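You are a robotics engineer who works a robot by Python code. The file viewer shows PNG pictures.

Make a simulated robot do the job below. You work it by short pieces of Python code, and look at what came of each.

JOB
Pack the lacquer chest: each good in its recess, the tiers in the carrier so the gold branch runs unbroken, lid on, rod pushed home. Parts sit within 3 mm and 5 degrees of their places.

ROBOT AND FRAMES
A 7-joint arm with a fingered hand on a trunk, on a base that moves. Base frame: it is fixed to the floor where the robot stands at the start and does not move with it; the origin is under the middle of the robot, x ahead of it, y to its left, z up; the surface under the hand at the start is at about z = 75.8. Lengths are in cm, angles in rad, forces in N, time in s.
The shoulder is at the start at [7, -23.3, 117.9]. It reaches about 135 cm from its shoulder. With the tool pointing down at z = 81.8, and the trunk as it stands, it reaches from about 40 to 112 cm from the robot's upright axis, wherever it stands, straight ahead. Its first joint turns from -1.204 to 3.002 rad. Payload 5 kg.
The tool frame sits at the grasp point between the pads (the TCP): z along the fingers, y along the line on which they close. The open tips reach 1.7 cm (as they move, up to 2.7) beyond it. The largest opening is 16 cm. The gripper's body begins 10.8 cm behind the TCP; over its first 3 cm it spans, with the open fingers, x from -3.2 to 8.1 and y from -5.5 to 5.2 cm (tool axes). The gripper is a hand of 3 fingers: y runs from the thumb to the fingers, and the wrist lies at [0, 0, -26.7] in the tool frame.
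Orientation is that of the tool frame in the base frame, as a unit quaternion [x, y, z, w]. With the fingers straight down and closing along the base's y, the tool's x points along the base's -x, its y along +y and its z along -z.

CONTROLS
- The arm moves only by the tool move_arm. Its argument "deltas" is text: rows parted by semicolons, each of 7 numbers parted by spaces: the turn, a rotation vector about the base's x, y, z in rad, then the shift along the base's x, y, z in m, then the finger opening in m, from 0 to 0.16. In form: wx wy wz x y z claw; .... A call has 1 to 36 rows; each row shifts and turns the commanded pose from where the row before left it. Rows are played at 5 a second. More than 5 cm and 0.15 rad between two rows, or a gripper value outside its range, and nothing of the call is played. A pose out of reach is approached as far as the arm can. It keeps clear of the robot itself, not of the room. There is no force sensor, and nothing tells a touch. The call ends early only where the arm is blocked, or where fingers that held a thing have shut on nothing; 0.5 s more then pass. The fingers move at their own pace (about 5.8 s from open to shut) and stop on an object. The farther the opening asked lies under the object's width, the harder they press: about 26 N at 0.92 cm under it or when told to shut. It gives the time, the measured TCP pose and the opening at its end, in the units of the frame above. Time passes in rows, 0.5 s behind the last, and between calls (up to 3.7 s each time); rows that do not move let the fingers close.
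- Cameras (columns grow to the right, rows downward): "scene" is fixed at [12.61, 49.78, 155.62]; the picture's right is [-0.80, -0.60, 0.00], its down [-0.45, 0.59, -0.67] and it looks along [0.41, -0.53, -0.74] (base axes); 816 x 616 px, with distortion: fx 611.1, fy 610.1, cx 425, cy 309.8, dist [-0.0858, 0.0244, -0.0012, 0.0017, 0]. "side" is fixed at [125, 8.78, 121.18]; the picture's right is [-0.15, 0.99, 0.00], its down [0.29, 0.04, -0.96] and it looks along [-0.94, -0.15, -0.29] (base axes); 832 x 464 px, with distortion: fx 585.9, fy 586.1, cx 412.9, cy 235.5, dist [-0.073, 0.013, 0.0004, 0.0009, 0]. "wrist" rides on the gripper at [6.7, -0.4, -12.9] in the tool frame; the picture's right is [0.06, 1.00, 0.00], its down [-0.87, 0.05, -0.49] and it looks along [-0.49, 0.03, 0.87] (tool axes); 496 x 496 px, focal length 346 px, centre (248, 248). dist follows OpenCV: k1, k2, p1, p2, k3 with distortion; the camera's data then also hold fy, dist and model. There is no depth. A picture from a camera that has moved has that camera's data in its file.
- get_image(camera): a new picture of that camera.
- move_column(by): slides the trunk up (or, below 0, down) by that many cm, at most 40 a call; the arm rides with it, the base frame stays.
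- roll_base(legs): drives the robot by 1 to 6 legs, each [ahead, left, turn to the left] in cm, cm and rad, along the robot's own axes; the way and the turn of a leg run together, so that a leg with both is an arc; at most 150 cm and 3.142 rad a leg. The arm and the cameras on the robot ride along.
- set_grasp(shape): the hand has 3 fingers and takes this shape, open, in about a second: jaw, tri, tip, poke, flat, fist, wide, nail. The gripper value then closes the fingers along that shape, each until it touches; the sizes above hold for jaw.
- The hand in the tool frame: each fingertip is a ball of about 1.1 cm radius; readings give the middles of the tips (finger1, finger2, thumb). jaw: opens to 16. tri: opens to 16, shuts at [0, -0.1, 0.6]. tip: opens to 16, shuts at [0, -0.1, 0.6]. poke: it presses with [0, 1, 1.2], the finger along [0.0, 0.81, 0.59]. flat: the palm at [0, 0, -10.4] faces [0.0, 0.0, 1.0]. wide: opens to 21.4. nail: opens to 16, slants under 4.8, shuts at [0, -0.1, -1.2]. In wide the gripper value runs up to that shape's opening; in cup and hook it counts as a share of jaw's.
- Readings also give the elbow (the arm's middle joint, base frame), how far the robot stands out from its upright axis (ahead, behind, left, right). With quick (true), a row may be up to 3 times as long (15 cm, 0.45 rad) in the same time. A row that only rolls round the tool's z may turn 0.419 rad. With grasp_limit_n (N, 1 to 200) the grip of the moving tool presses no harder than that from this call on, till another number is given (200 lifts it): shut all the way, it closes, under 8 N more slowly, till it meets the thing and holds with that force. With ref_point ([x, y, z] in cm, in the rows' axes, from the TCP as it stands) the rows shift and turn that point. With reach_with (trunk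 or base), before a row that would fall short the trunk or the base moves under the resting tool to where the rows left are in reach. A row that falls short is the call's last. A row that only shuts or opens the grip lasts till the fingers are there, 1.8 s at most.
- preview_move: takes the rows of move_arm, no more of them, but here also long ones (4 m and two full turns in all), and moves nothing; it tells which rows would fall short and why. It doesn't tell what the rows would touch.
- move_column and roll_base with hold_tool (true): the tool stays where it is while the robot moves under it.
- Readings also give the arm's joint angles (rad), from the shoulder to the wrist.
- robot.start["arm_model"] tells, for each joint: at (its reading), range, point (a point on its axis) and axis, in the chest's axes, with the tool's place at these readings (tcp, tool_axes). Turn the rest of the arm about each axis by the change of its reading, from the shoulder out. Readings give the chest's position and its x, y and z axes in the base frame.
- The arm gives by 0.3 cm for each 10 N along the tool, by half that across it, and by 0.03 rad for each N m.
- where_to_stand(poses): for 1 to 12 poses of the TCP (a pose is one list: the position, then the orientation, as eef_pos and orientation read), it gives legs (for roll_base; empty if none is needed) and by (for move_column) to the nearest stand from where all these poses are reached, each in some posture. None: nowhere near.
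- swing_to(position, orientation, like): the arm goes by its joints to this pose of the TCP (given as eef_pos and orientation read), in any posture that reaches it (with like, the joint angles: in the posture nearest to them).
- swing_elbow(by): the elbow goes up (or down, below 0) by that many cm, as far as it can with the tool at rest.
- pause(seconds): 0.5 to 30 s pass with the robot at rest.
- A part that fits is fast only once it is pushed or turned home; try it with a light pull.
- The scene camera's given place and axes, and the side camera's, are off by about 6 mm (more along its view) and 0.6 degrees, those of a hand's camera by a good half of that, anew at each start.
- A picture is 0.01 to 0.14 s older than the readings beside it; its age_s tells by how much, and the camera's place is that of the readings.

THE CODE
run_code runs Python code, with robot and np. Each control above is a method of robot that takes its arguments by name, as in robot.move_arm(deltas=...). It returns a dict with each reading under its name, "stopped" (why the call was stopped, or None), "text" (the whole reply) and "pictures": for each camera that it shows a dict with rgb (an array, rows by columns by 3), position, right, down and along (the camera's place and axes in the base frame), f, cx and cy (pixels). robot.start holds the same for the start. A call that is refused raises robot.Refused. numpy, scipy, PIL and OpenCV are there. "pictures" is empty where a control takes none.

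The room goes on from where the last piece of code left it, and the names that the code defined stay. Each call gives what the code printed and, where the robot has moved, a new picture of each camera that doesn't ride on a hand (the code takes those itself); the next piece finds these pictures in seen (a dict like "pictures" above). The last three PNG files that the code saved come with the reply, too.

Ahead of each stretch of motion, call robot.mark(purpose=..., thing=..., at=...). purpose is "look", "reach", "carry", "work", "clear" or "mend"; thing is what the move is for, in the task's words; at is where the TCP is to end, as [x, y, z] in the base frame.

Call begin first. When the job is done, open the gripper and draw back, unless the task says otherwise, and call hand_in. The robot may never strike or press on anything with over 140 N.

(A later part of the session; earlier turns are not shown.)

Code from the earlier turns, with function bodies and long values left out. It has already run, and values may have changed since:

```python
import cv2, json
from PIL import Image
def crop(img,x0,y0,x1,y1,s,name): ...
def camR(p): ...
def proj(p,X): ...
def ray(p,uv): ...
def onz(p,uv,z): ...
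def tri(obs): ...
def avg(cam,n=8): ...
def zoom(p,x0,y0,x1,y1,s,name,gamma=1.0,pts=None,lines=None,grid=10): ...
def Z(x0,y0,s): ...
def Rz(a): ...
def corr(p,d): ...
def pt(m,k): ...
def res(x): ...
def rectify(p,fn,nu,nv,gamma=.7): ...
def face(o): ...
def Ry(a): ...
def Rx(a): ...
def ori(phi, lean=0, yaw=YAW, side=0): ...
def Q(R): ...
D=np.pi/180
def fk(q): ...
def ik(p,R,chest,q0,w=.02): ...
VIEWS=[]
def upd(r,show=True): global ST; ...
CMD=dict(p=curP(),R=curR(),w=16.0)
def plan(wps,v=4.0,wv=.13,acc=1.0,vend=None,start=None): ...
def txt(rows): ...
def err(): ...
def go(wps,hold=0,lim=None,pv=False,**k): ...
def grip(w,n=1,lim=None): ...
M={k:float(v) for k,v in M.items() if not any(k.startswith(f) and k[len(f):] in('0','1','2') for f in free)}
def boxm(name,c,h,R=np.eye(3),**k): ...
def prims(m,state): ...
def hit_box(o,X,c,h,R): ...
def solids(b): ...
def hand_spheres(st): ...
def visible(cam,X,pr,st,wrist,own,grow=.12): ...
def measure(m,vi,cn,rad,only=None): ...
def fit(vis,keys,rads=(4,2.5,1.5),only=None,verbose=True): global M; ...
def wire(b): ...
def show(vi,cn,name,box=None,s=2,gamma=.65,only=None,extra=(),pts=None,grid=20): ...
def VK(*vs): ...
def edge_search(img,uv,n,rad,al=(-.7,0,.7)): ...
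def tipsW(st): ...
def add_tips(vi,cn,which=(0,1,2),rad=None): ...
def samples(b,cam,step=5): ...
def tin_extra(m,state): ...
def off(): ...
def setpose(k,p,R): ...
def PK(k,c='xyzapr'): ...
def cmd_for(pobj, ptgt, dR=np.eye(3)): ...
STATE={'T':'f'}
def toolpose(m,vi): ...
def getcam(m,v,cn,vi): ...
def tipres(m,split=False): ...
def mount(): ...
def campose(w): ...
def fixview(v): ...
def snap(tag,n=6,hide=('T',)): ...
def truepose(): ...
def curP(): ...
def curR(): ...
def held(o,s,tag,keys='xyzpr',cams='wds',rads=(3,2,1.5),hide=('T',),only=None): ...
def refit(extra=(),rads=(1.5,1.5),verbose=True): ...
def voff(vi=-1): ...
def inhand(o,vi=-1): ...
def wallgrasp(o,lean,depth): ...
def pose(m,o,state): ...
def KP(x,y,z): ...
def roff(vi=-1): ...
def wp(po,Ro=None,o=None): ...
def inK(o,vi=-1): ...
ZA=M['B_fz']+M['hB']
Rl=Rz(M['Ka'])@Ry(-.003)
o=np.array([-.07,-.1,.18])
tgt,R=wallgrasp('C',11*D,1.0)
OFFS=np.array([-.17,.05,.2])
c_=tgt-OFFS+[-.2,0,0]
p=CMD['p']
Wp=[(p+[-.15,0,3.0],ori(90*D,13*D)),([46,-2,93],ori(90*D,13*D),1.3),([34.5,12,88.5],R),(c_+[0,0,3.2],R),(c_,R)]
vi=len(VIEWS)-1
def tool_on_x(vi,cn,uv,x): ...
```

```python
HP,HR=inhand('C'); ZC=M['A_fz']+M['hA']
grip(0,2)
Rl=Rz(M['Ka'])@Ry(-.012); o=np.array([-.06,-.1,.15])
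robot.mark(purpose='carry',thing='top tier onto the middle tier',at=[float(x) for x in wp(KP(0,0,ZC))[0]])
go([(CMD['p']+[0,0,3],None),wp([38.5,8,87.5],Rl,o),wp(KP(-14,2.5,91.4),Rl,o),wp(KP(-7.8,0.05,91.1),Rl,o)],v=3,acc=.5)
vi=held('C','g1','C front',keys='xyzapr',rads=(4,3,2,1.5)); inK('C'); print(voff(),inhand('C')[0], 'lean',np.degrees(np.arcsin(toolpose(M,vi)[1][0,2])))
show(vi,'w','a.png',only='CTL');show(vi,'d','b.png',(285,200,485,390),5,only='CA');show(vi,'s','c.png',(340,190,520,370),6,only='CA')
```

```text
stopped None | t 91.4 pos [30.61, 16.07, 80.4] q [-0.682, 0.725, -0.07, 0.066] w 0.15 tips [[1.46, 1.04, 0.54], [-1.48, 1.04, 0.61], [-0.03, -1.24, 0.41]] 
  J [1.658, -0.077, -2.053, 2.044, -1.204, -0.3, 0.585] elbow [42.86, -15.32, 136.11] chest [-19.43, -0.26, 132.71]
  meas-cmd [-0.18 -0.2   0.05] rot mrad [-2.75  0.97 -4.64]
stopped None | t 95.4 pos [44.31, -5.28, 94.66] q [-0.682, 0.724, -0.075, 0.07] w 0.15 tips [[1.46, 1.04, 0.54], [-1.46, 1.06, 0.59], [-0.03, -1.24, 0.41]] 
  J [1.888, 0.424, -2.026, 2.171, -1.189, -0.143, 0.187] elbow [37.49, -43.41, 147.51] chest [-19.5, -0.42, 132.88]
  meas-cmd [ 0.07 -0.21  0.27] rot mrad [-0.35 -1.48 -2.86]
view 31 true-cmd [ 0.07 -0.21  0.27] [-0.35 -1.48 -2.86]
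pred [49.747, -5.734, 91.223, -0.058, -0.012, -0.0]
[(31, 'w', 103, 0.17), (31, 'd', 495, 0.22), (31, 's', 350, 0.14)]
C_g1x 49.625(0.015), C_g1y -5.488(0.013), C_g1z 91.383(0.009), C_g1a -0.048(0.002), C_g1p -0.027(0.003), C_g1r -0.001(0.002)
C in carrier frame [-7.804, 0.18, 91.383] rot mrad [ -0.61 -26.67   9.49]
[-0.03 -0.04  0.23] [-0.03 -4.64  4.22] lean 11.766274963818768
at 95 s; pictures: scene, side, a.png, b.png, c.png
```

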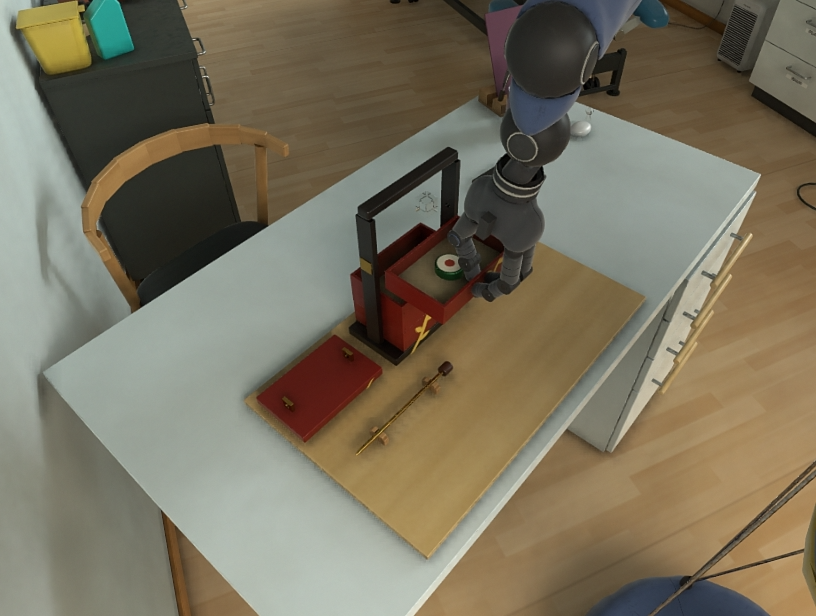

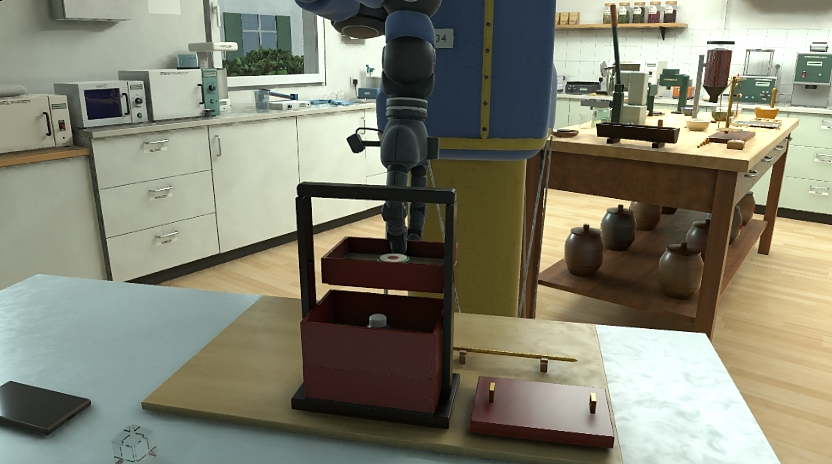

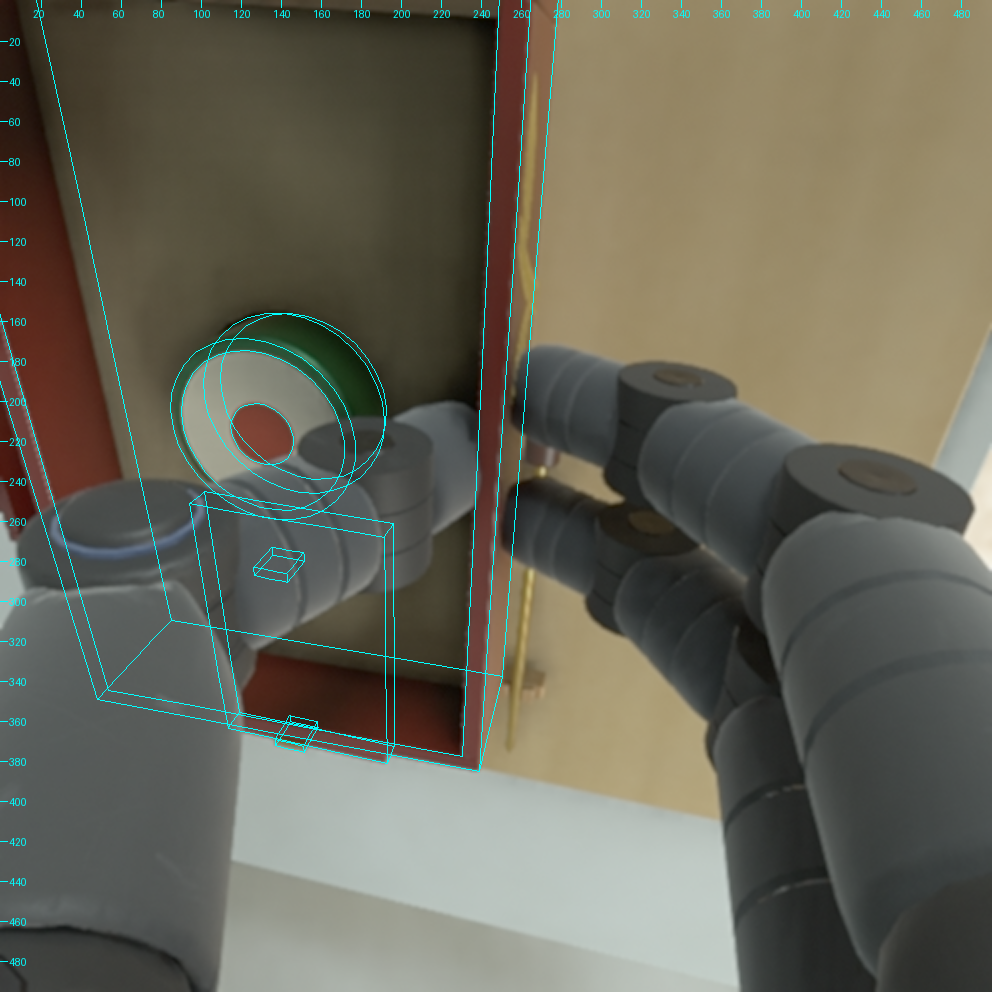

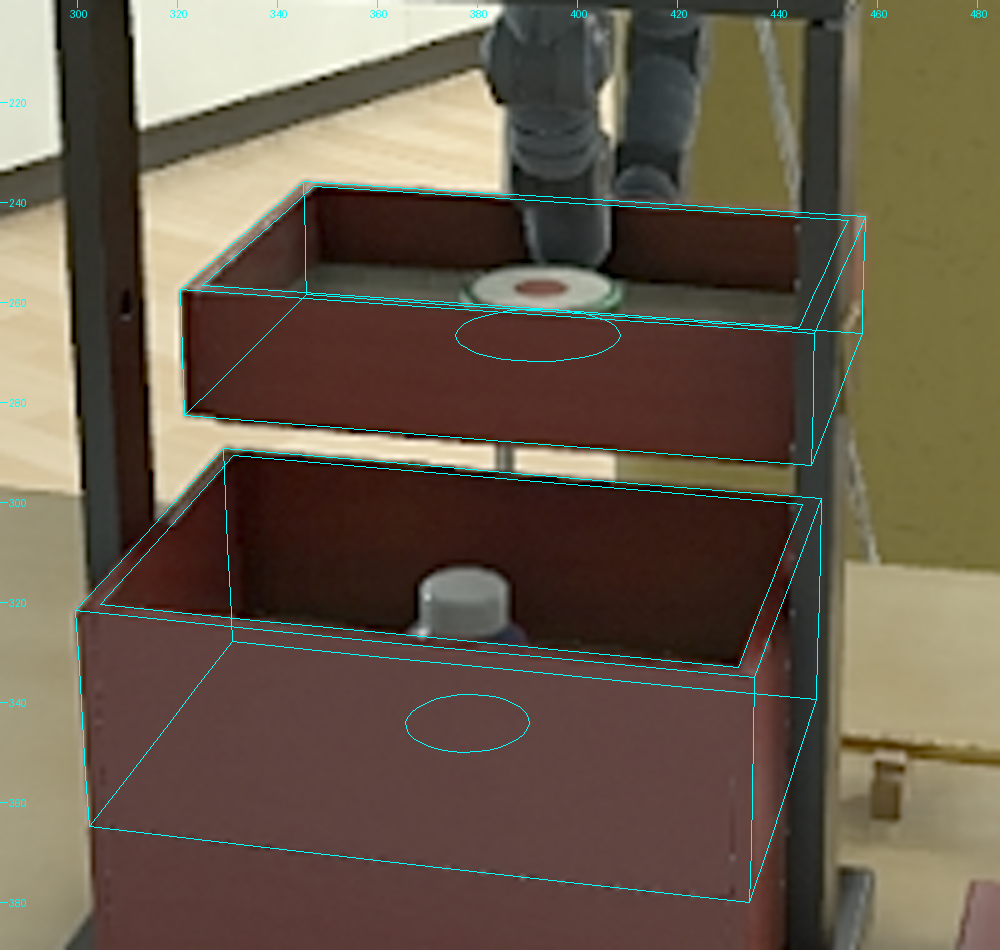

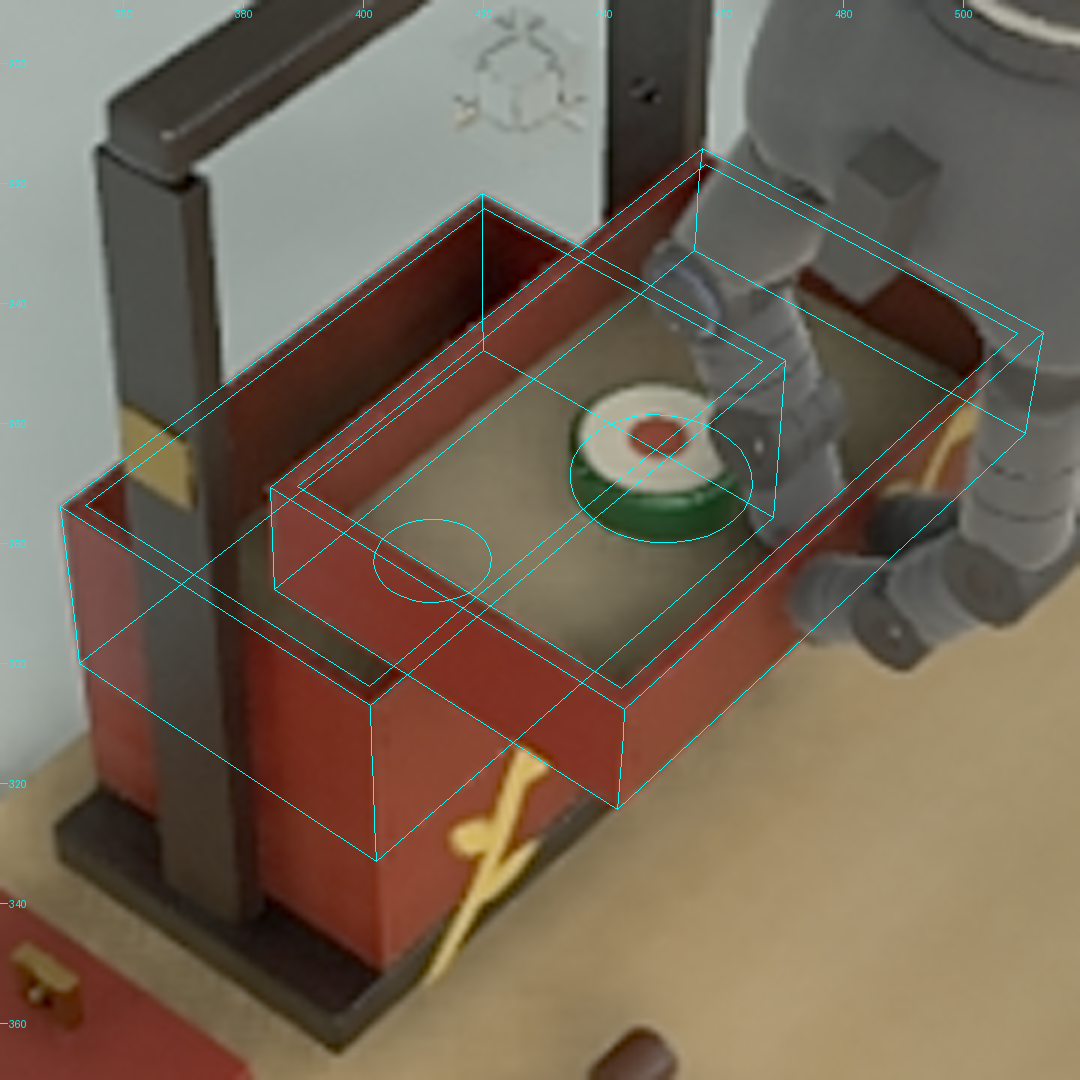

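```python
HP,HR=inhand('C'); Rl=Rz(M['Ka'])@Ry(-.004); o=np.array([-.07,-.07,.13])
go([wp(KP(-6.6,.03,91.2),Rz(M['Ka'])@Ry(-.02),o),wp(KP(-.8,.05,90.6),Rl,o),wp(KP(-.01,.05,90.1),Rl,o)],v=1.6,acc=.5)
vi=held('C','g2','C above',keys='xyzapr'); inK('C'); print(voff(),inhand('C')[0],ZC)
show(vi,'d','b.png',(285,240,485,400),6,only='AC');show(vi,'s','c.png',(340,130,500,330),6,only='AC')
```

```text
stopped None | t 97.5 pos [52.11, -5.72, 93.5] q [-0.68, 0.728, -0.068, 0.065] w 0.15 tips [[1.46, 1.04, 0.54], [-1.46, 1.06, 0.59], [-0.03, -1.24, 0.41]] 
  J [1.855, 0.429, -2.037, 1.979, -1.159, -0.086, 0.014] elbow [37.96, -43.4, 145.87] chest [-19.3, -0.47, 132.78]
  meas-cmd [ 0.11 -0.18  0.12] rot mrad [ 1.45 -5.45 -1.03]
view 32 true-cmd [ 0.11 -0.18  0.12] [ 1.45 -5.45 -1.03]
pred [57.594, -6.171, 90.11, -0.058, -0.008, 0.001]
[(32, 'w', 189, 0.26), (32, 'd', 433, 0.24), (32, 's', 306, 0.12)]
C_g2x 57.463(0.013), C_g2y -6.035(0.011), C_g2z 90.155(0.008), C_g2a -0.057(0.002), C_g2p -0.004(0.002), C_g2r 0.003(0.002)
C in carrier frame [0.053, 0.086, 90.155] rot mrad [ 3.43 -4.04  0.44]
[ 0.01 -0.05  0.14] [-0.02 -4.63  4.19] 89.32179852043181
at 98 s; pictures: scene, side, b.png, c.png
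```

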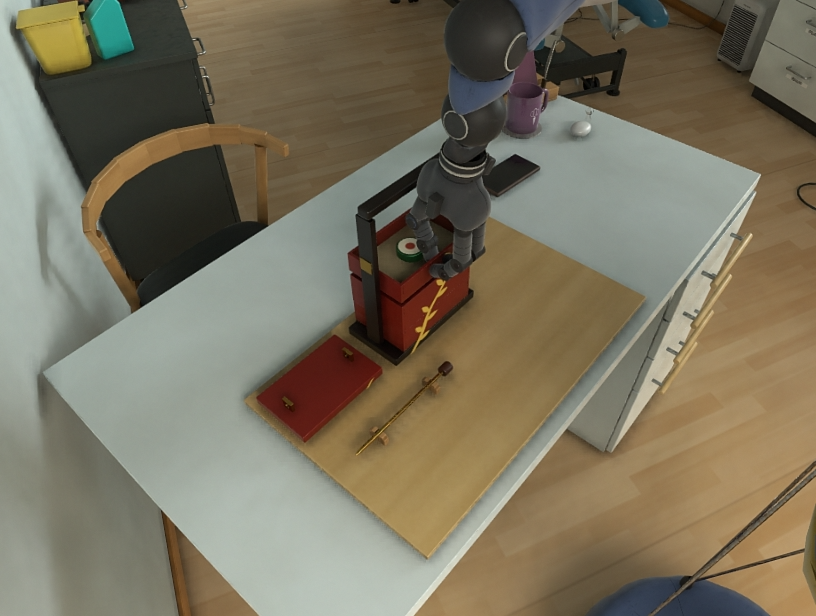

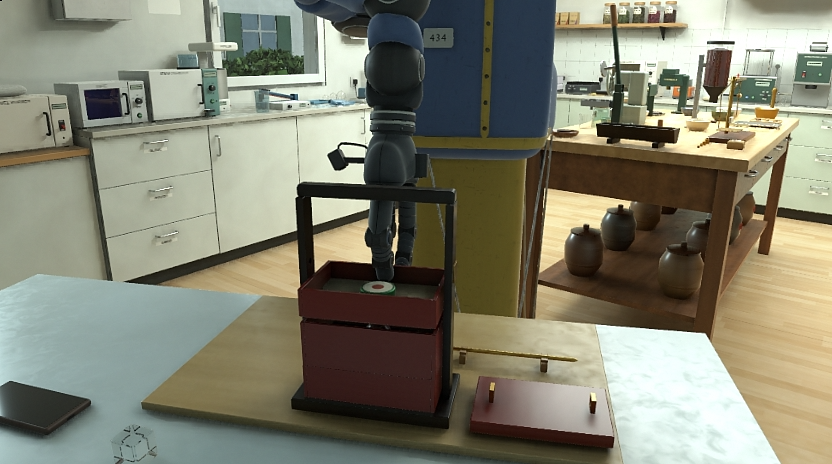

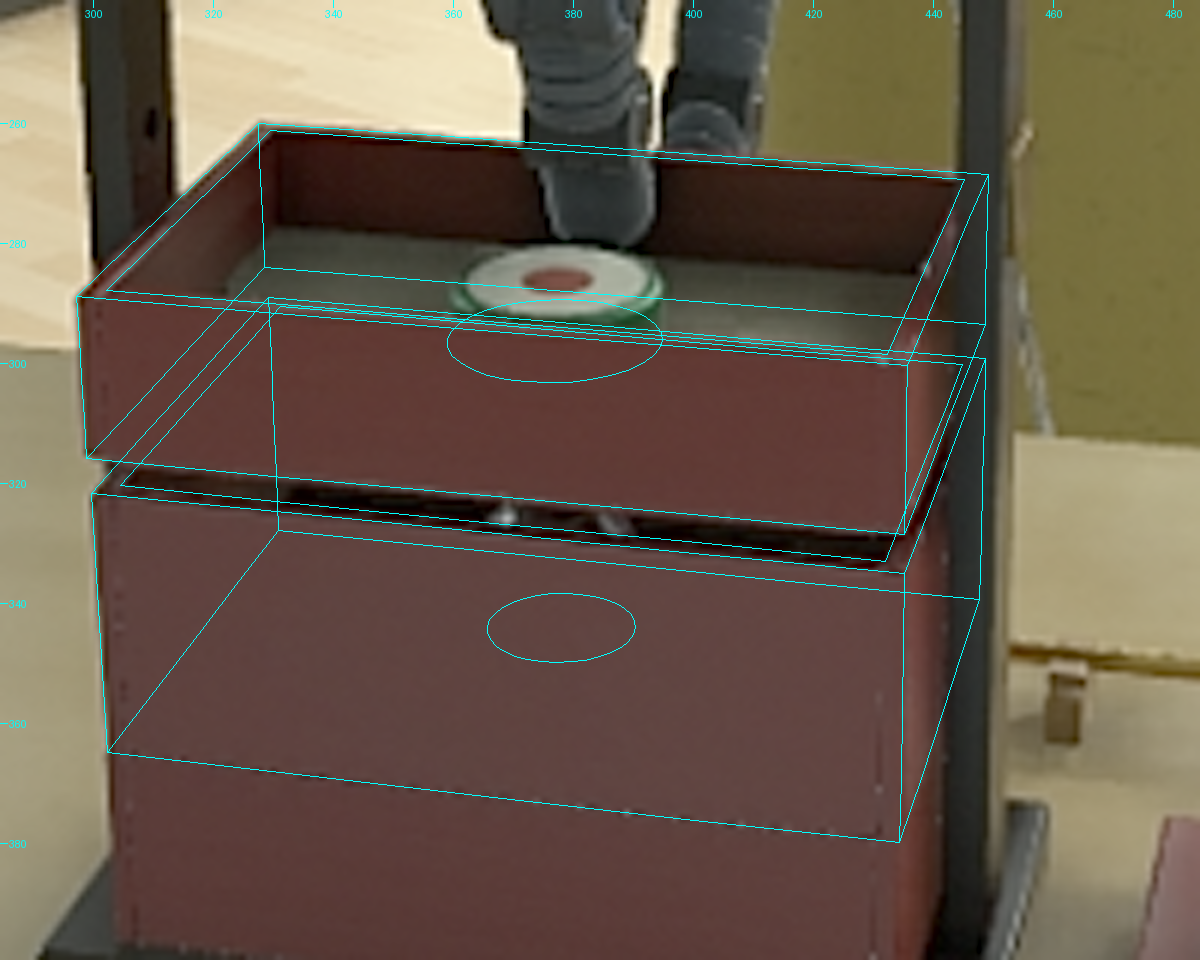

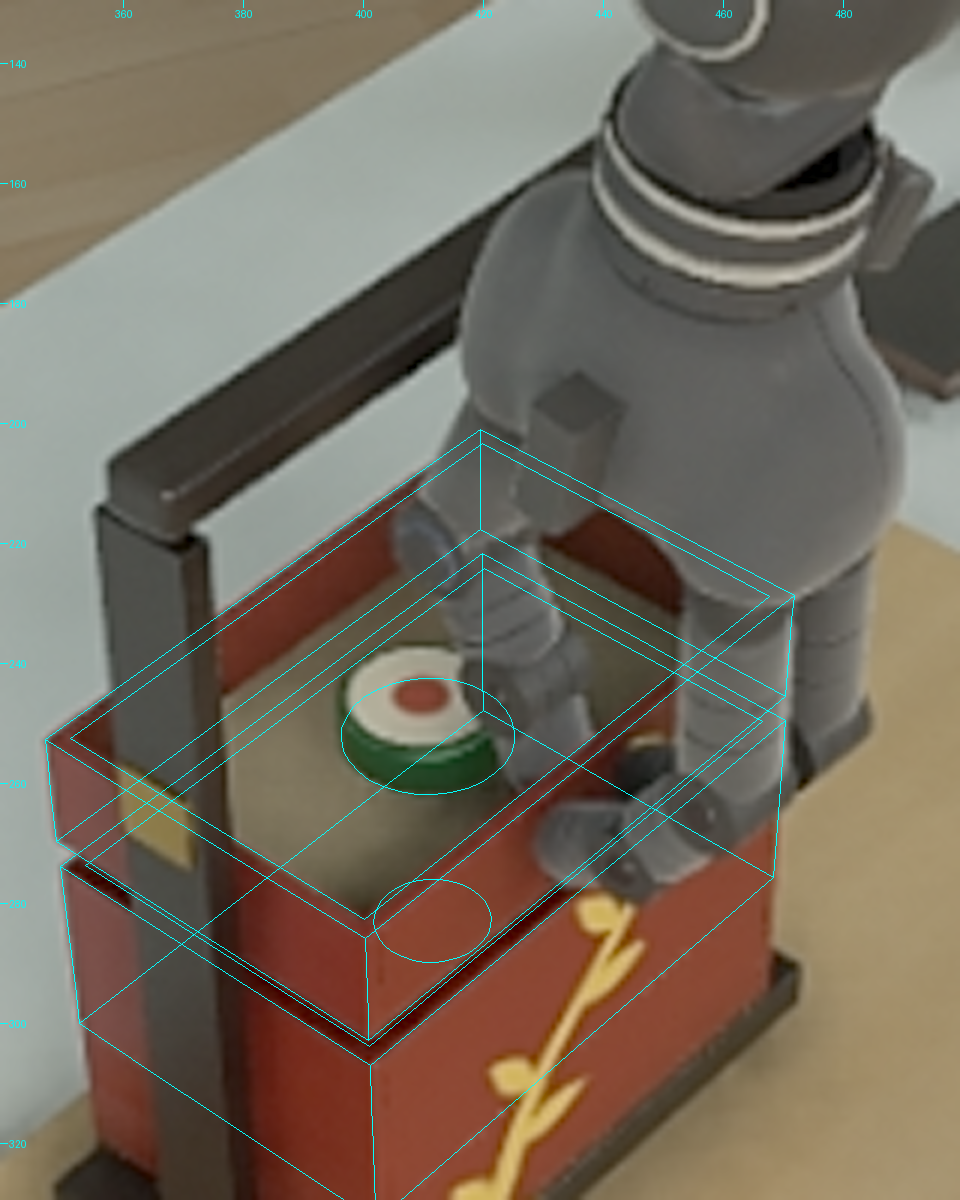

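```python
HP,HR=inhand('C'); p=CMD['p']
go([(p+[-.06,-.04,-.25],None),(p+[-.06,-.04,-.92],None)],v=.5,acc=.25)
vi=held('C','g3','C down',keys='xyzapr'); inK('C'); print(voff(),inhand('C')[0],ZC)
zoom(VIEWS[vi]['d'],285,240,485,400,6,'b.png',.5);zoom(VIEWS[vi]['s'],340,130,500,370,5,'c.png',.55)
```

```text
stopped None | t 98.5 pos [52.1, -5.75, 92.73] q [-0.68, 0.728, -0.066, 0.065] w 0.15 tips [[1.46, 1.04, 0.54], [-1.46, 1.06, 0.59], [-0.03, -1.24, 0.41]] 
  J [1.845, 0.429, -2.04, 1.977, -1.154, -0.096, 0.009] elbow [38.15, -43.36, 145.45] chest [-19.35, -0.46, 132.8]
  meas-cmd [-0.05 -0.1   0.41] rot mrad [ 2.73 -4.18  0.73]
view 33 true-cmd [-0.05 -0.1   0.41] [ 2.73 -4.18  0.73]
pred [57.345, -6.123, 89.503, -0.058, -0.005, 0.004]
[(33, 'w', 194, 0.41), (33, 'd', 416, 0.2), (33, 's', 306, 0.12)]
C_g3x 57.486(0.013), C_g3y -6.107(0.012), C_g3z 89.488(0.008), C_g3a -0.057(0.002), C_g3p -0.021(0.002), C_g3r -0.000(0.002)
C in carrier frame [0.081, 0.016, 89.488] rot mrad [ -0.3  -20.95   1.19]
[ 0.04 -0.07  0.3 ] [-0.01 -4.7   4.1 ] 89.32179852043181
at 99 s; pictures: scene, side, b.png, c.png
```

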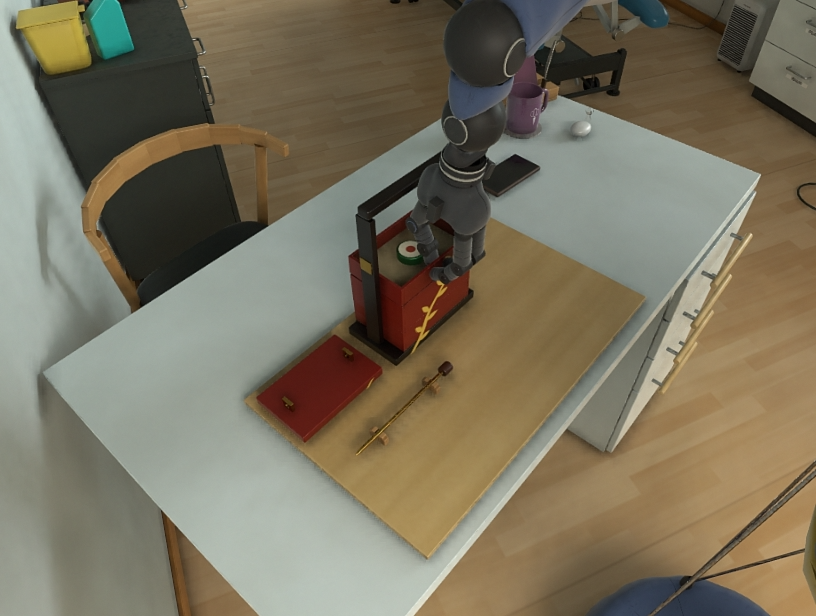

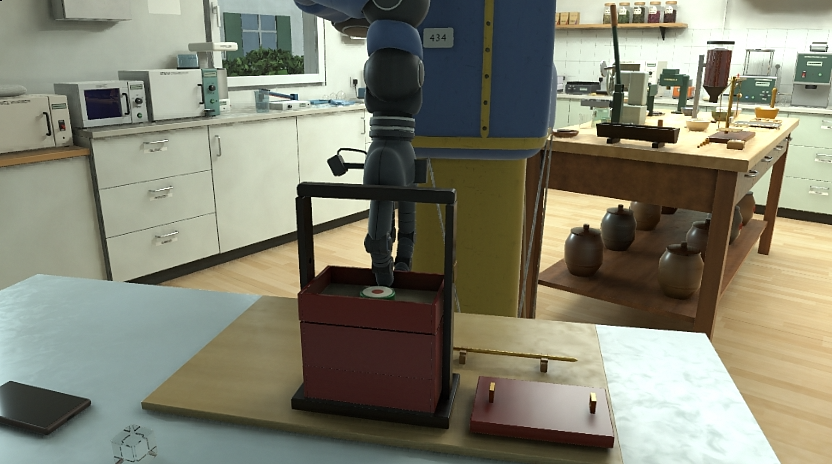

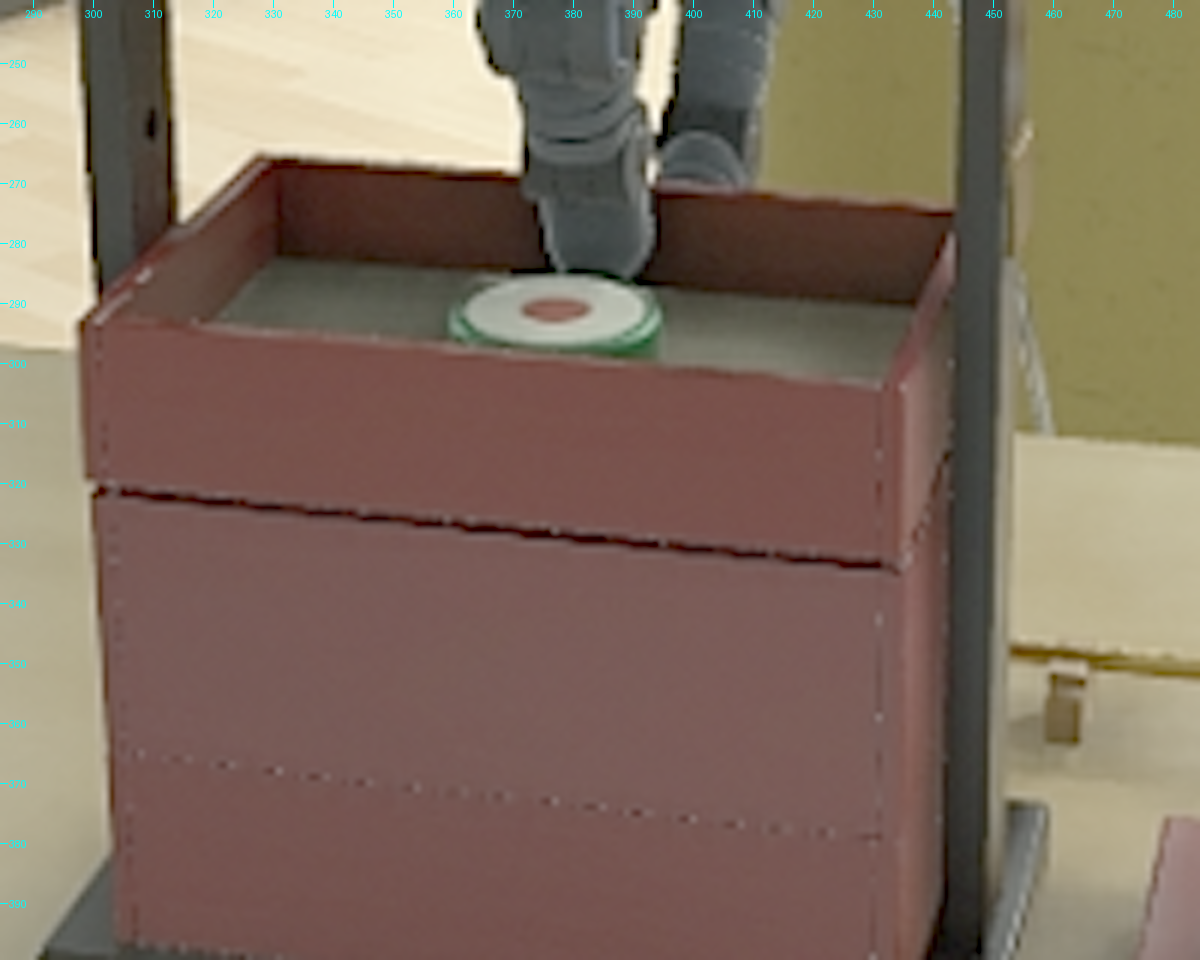

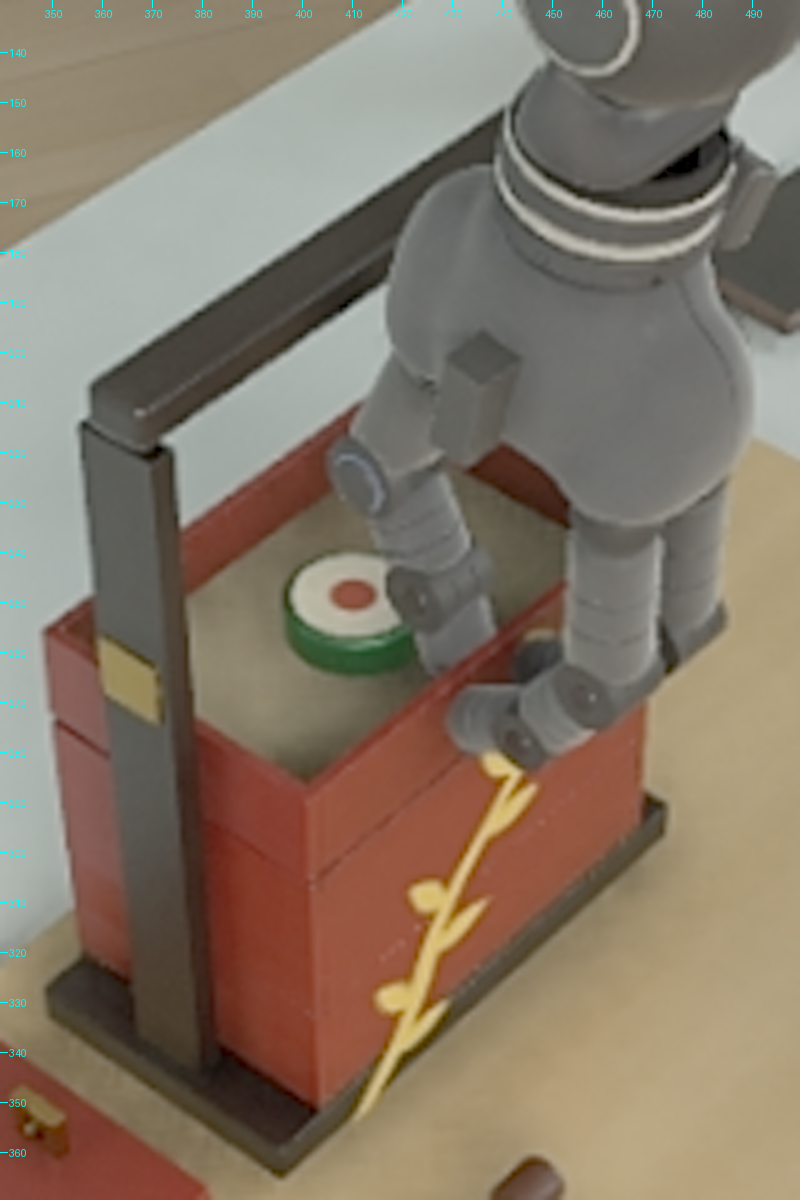

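```python
HP,HR=inhand('C'); p=CMD['p']
go([(p+[-.15,.02,.03],None)],v=.2,acc=.1)
vi=held('C','g4','C down2',keys='xyzapr'); inK('C'); print(voff(),inhand('C')[0],ZC)
zoom(VIEWS[vi]['d'],285,240,485,400,6,'b.png',.5)
```

```text
stopped None | t 99.3 pos [52.05, -5.76, 92.72] q [-0.679, 0.728, -0.066, 0.065] w 0.14 tips [[1.46, 1.04, 0.54], [-1.46, 1.06, 0.59], [-0.03, -1.24, 0.41]] 
  J [1.845, 0.429, -2.04, 1.979, -1.154, -0.098, 0.01] elbow [38.15, -43.36, 145.45] chest [-19.35, -0.47, 132.79]
  meas-cmd [ 0.08 -0.19  0.31] rot mrad [ 1.55 -3.46 -1.99]
view 34 true-cmd [ 0.08 -0.19  0.31] [ 1.55 -3.46 -1.99]
pred [57.369, -6.231, 89.529, -0.06, -0.022, -0.002]
[(34, 'w', 192, 0.38), (34, 'd', 419, 0.21), (34, 's', 303, 0.11)]
C_g4x 57.472(0.013), C_g4y -6.130(0.012), C_g4z 89.491(0.008), C_g4a -0.056(0.002), C_g4p -0.023(0.002), C_g4r -0.002(0.002)
C in carrier frame [0.067, -0.008, 89.491] rot mrad [ -2.44 -23.1    1.78]
[ 0.16 -0.11  0.26] [-0.01 -4.72  4.1 ] 89.32179852043181
at 99 s; pictures: scene, side, b.png
```

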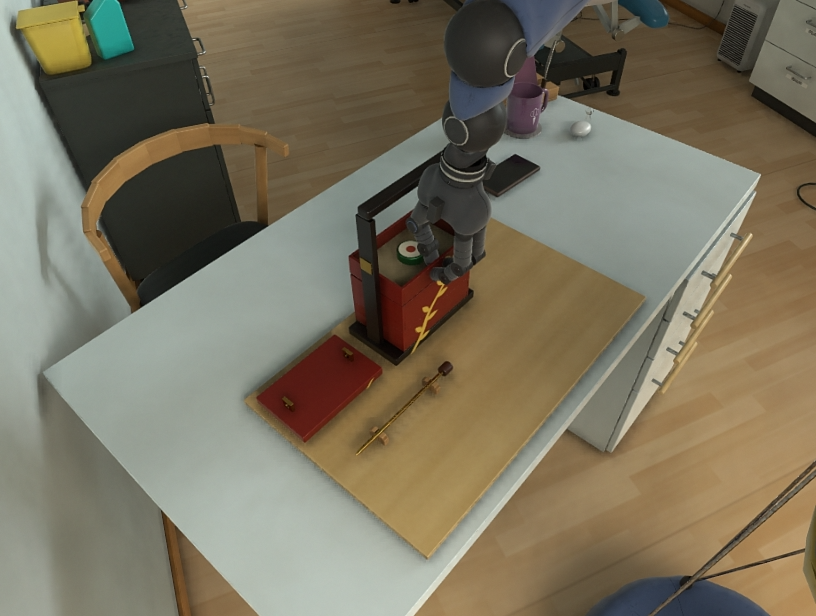

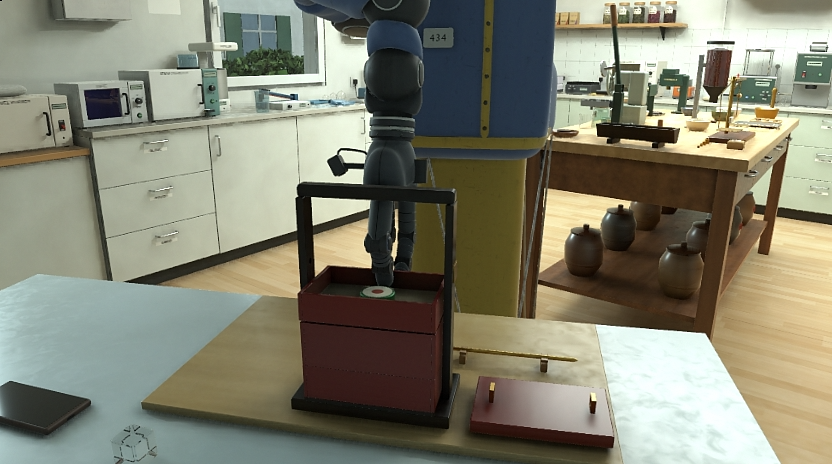

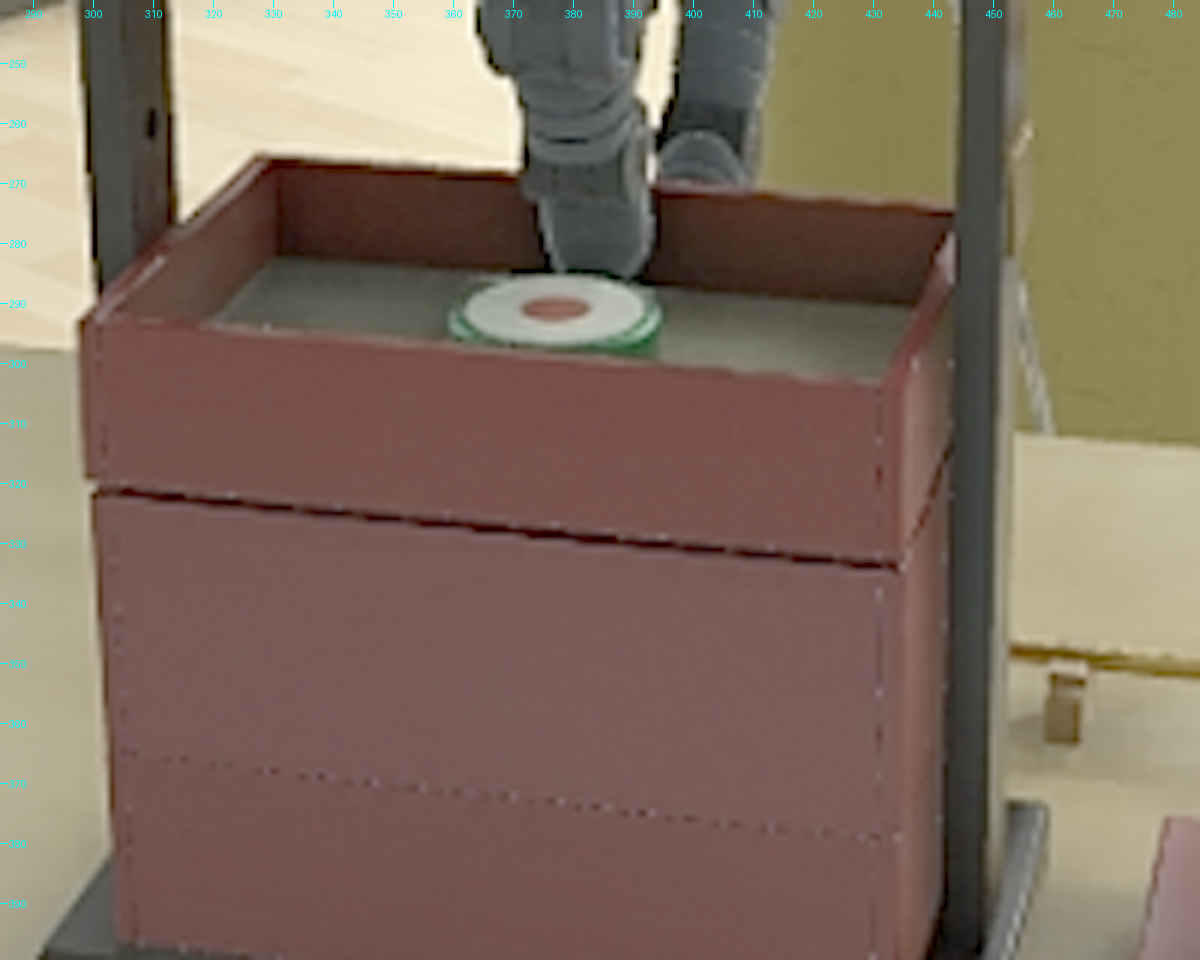

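```python
HP,HR=inhand('C'); p=CMD['p']
go([(p+[0,.08,.12],Ry(.012)@CMD['R'])],v=.2,acc=.1)
vi=held('C','g5','C down3',keys='xyzapr'); inK('C'); print(voff(),inhand('C')[0],ZC)
zoom(VIEWS[vi]['d'],285,240,485,400,6,'b.png',.5)
```

```text
stopped None | t 100.0 pos [51.97, -5.6, 92.77] q [-0.68, 0.728, -0.065, 0.059] w 0.14 tips [[1.46, 1.04, 0.54], [-1.46, 1.06, 0.59], [-0.03, -1.24, 0.41]] 
  J [1.845, 0.424, -2.039, 1.972, -1.159, -0.086, 0.01] elbow [38.36, -43.37, 145.93] chest [-19.34, -0.47, 132.79]
  meas-cmd [ 0.08 -0.18  0.18] rot mrad [-2.73 -7.43 -0.61]
view 35 true-cmd [ 0.08 -0.18  0.18] [-2.73 -7.43 -0.61]
pred [57.372, -6.15, 89.485, -0.057, -0.015, -0.009]
[(35, 'w', 189, 0.45), (35, 'd', 421, 0.21), (35, 's', 302, 0.12)]
C_g5x 57.415(0.014), C_g5y -6.081(0.012), C_g5z 89.481(0.009), C_g5a -0.056(0.002), C_g5p -0.020(0.002), C_g5r -0.002(0.002)
C in carrier frame [0.008, 0.038, 89.481] rot mrad [ -2.44 -20.45   1.76]
[ 0.12 -0.12  0.11] [-0.   -4.73  4.03] 89.32179852043181
at 100 s; pictures: scene, side, b.png
```

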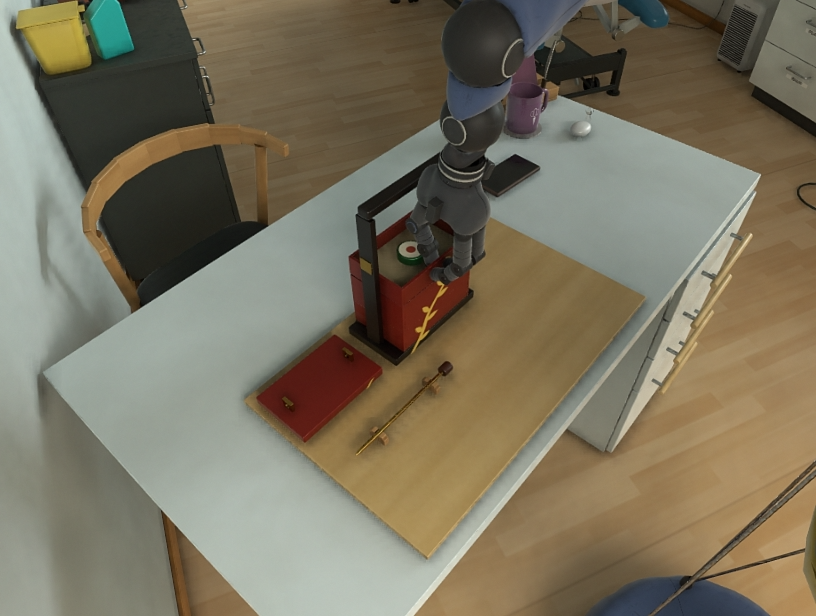

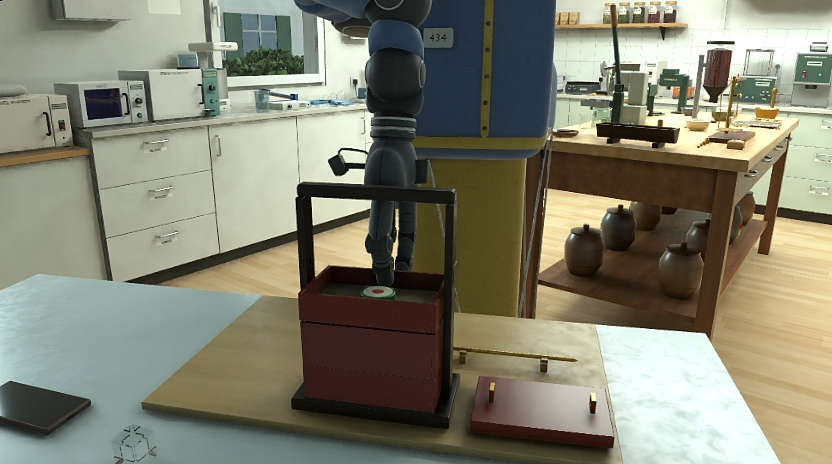

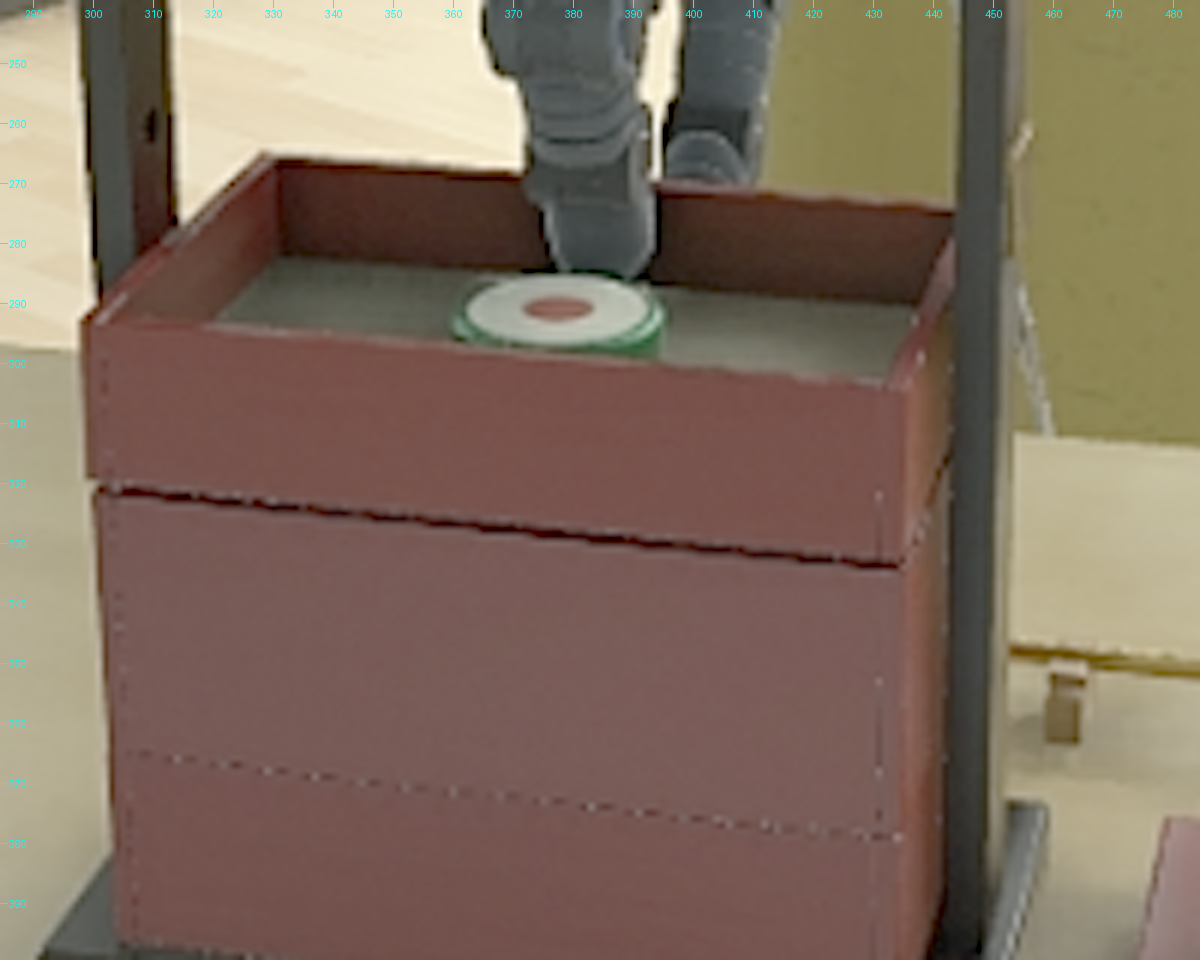

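```python
for vi in(32,33,34,35):
    v=VIEWS[vi]; s_='m%d'%vi
    for o in 'AB':
        setpose(o+'_'+s_,*pose(M,o,{o:'f'})[::-1]); v['state'][o]=s_
    fit([(vi,c) for c in 'ds'],PK('A_'+s_,'xya')+PK('B_'+s_,'xya')+PK('C_'+v['state']['C']),rads=(1.5,1.2),verbose=False)
    print(vi); [inK(o,vi) for o in 'BAC']
def diffimg(a,b,cn,box,s,name,g=4):
    x0,y0,x1,y1=box; d=(VIEWS[b][cn]['f32']/VIEWS[b][cn]['f32'].mean()*VIEWS[a][cn]['f32'].mean()-VIEWS[a][cn]['f32'])[y0:y1,x0:x1]
    Image.fromarray(np.clip(128+g*cv2.resize(d,None,fx=s,fy=s,interpolation=cv2.INTER_CUBIC),0,255).astype(np.uint8)).save(name)
diffimg(33,35,'s',(340,190,490,370),6,'a.png',3)
zoom(VIEWS[35]['s'],340,240,440,340,10,'b.png',.6); zoom(VIEWS[35]['w'],180,0,330,420,3,'c.png',.6)
```

```text
32
B in carrier frame [-0.019, 0.065, 78.782] rot mrad [-0.05 -2.7  -1.79]
A in carrier frame [-0.024, 0.132, 83.333] rot mrad [-0.29 -2.39 -6.61]
C in carrier frame [0.069, 0.077, 90.156] rot mrad [ 0.79 -7.75 -1.04]
33
B in carrier frame [-0.019, 0.064, 78.782] rot mrad [-0.05 -2.7  -1.28]
A in carrier frame [-0.02, 0.094, 83.333] rot mrad [ -0.3   -2.39 -14.85]
C in carrier frame [0.092, 0.009, 89.484] rot mrad [ -1.22 -23.3   -0.88]
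34
B in carrier frame [-0.022, 0.062, 78.782] rot mrad [-0.05 -2.7  -1.98]
A in carrier frame [-0.061, 0.087, 83.333] rot mrad [ -0.3   -2.39 -20.73]
C in carrier frame [0.071, -0.008, 89.489] rot mrad [ -2.21 -24.25   1.77]
35
B in carrier frame [-0.034, 0.071, 78.782] rot mrad [-0.05 -2.7  -2.  ]
A in carrier frame [0.008, 0.085, 83.333] rot mrad [-0.26 -2.4  18.77]
C in carrier frame [0.011, 0.033, 89.477] rot mrad [ -2.61 -22.43  -0.29]
at 100 s; pictures: a.png, b.png, c.png
```

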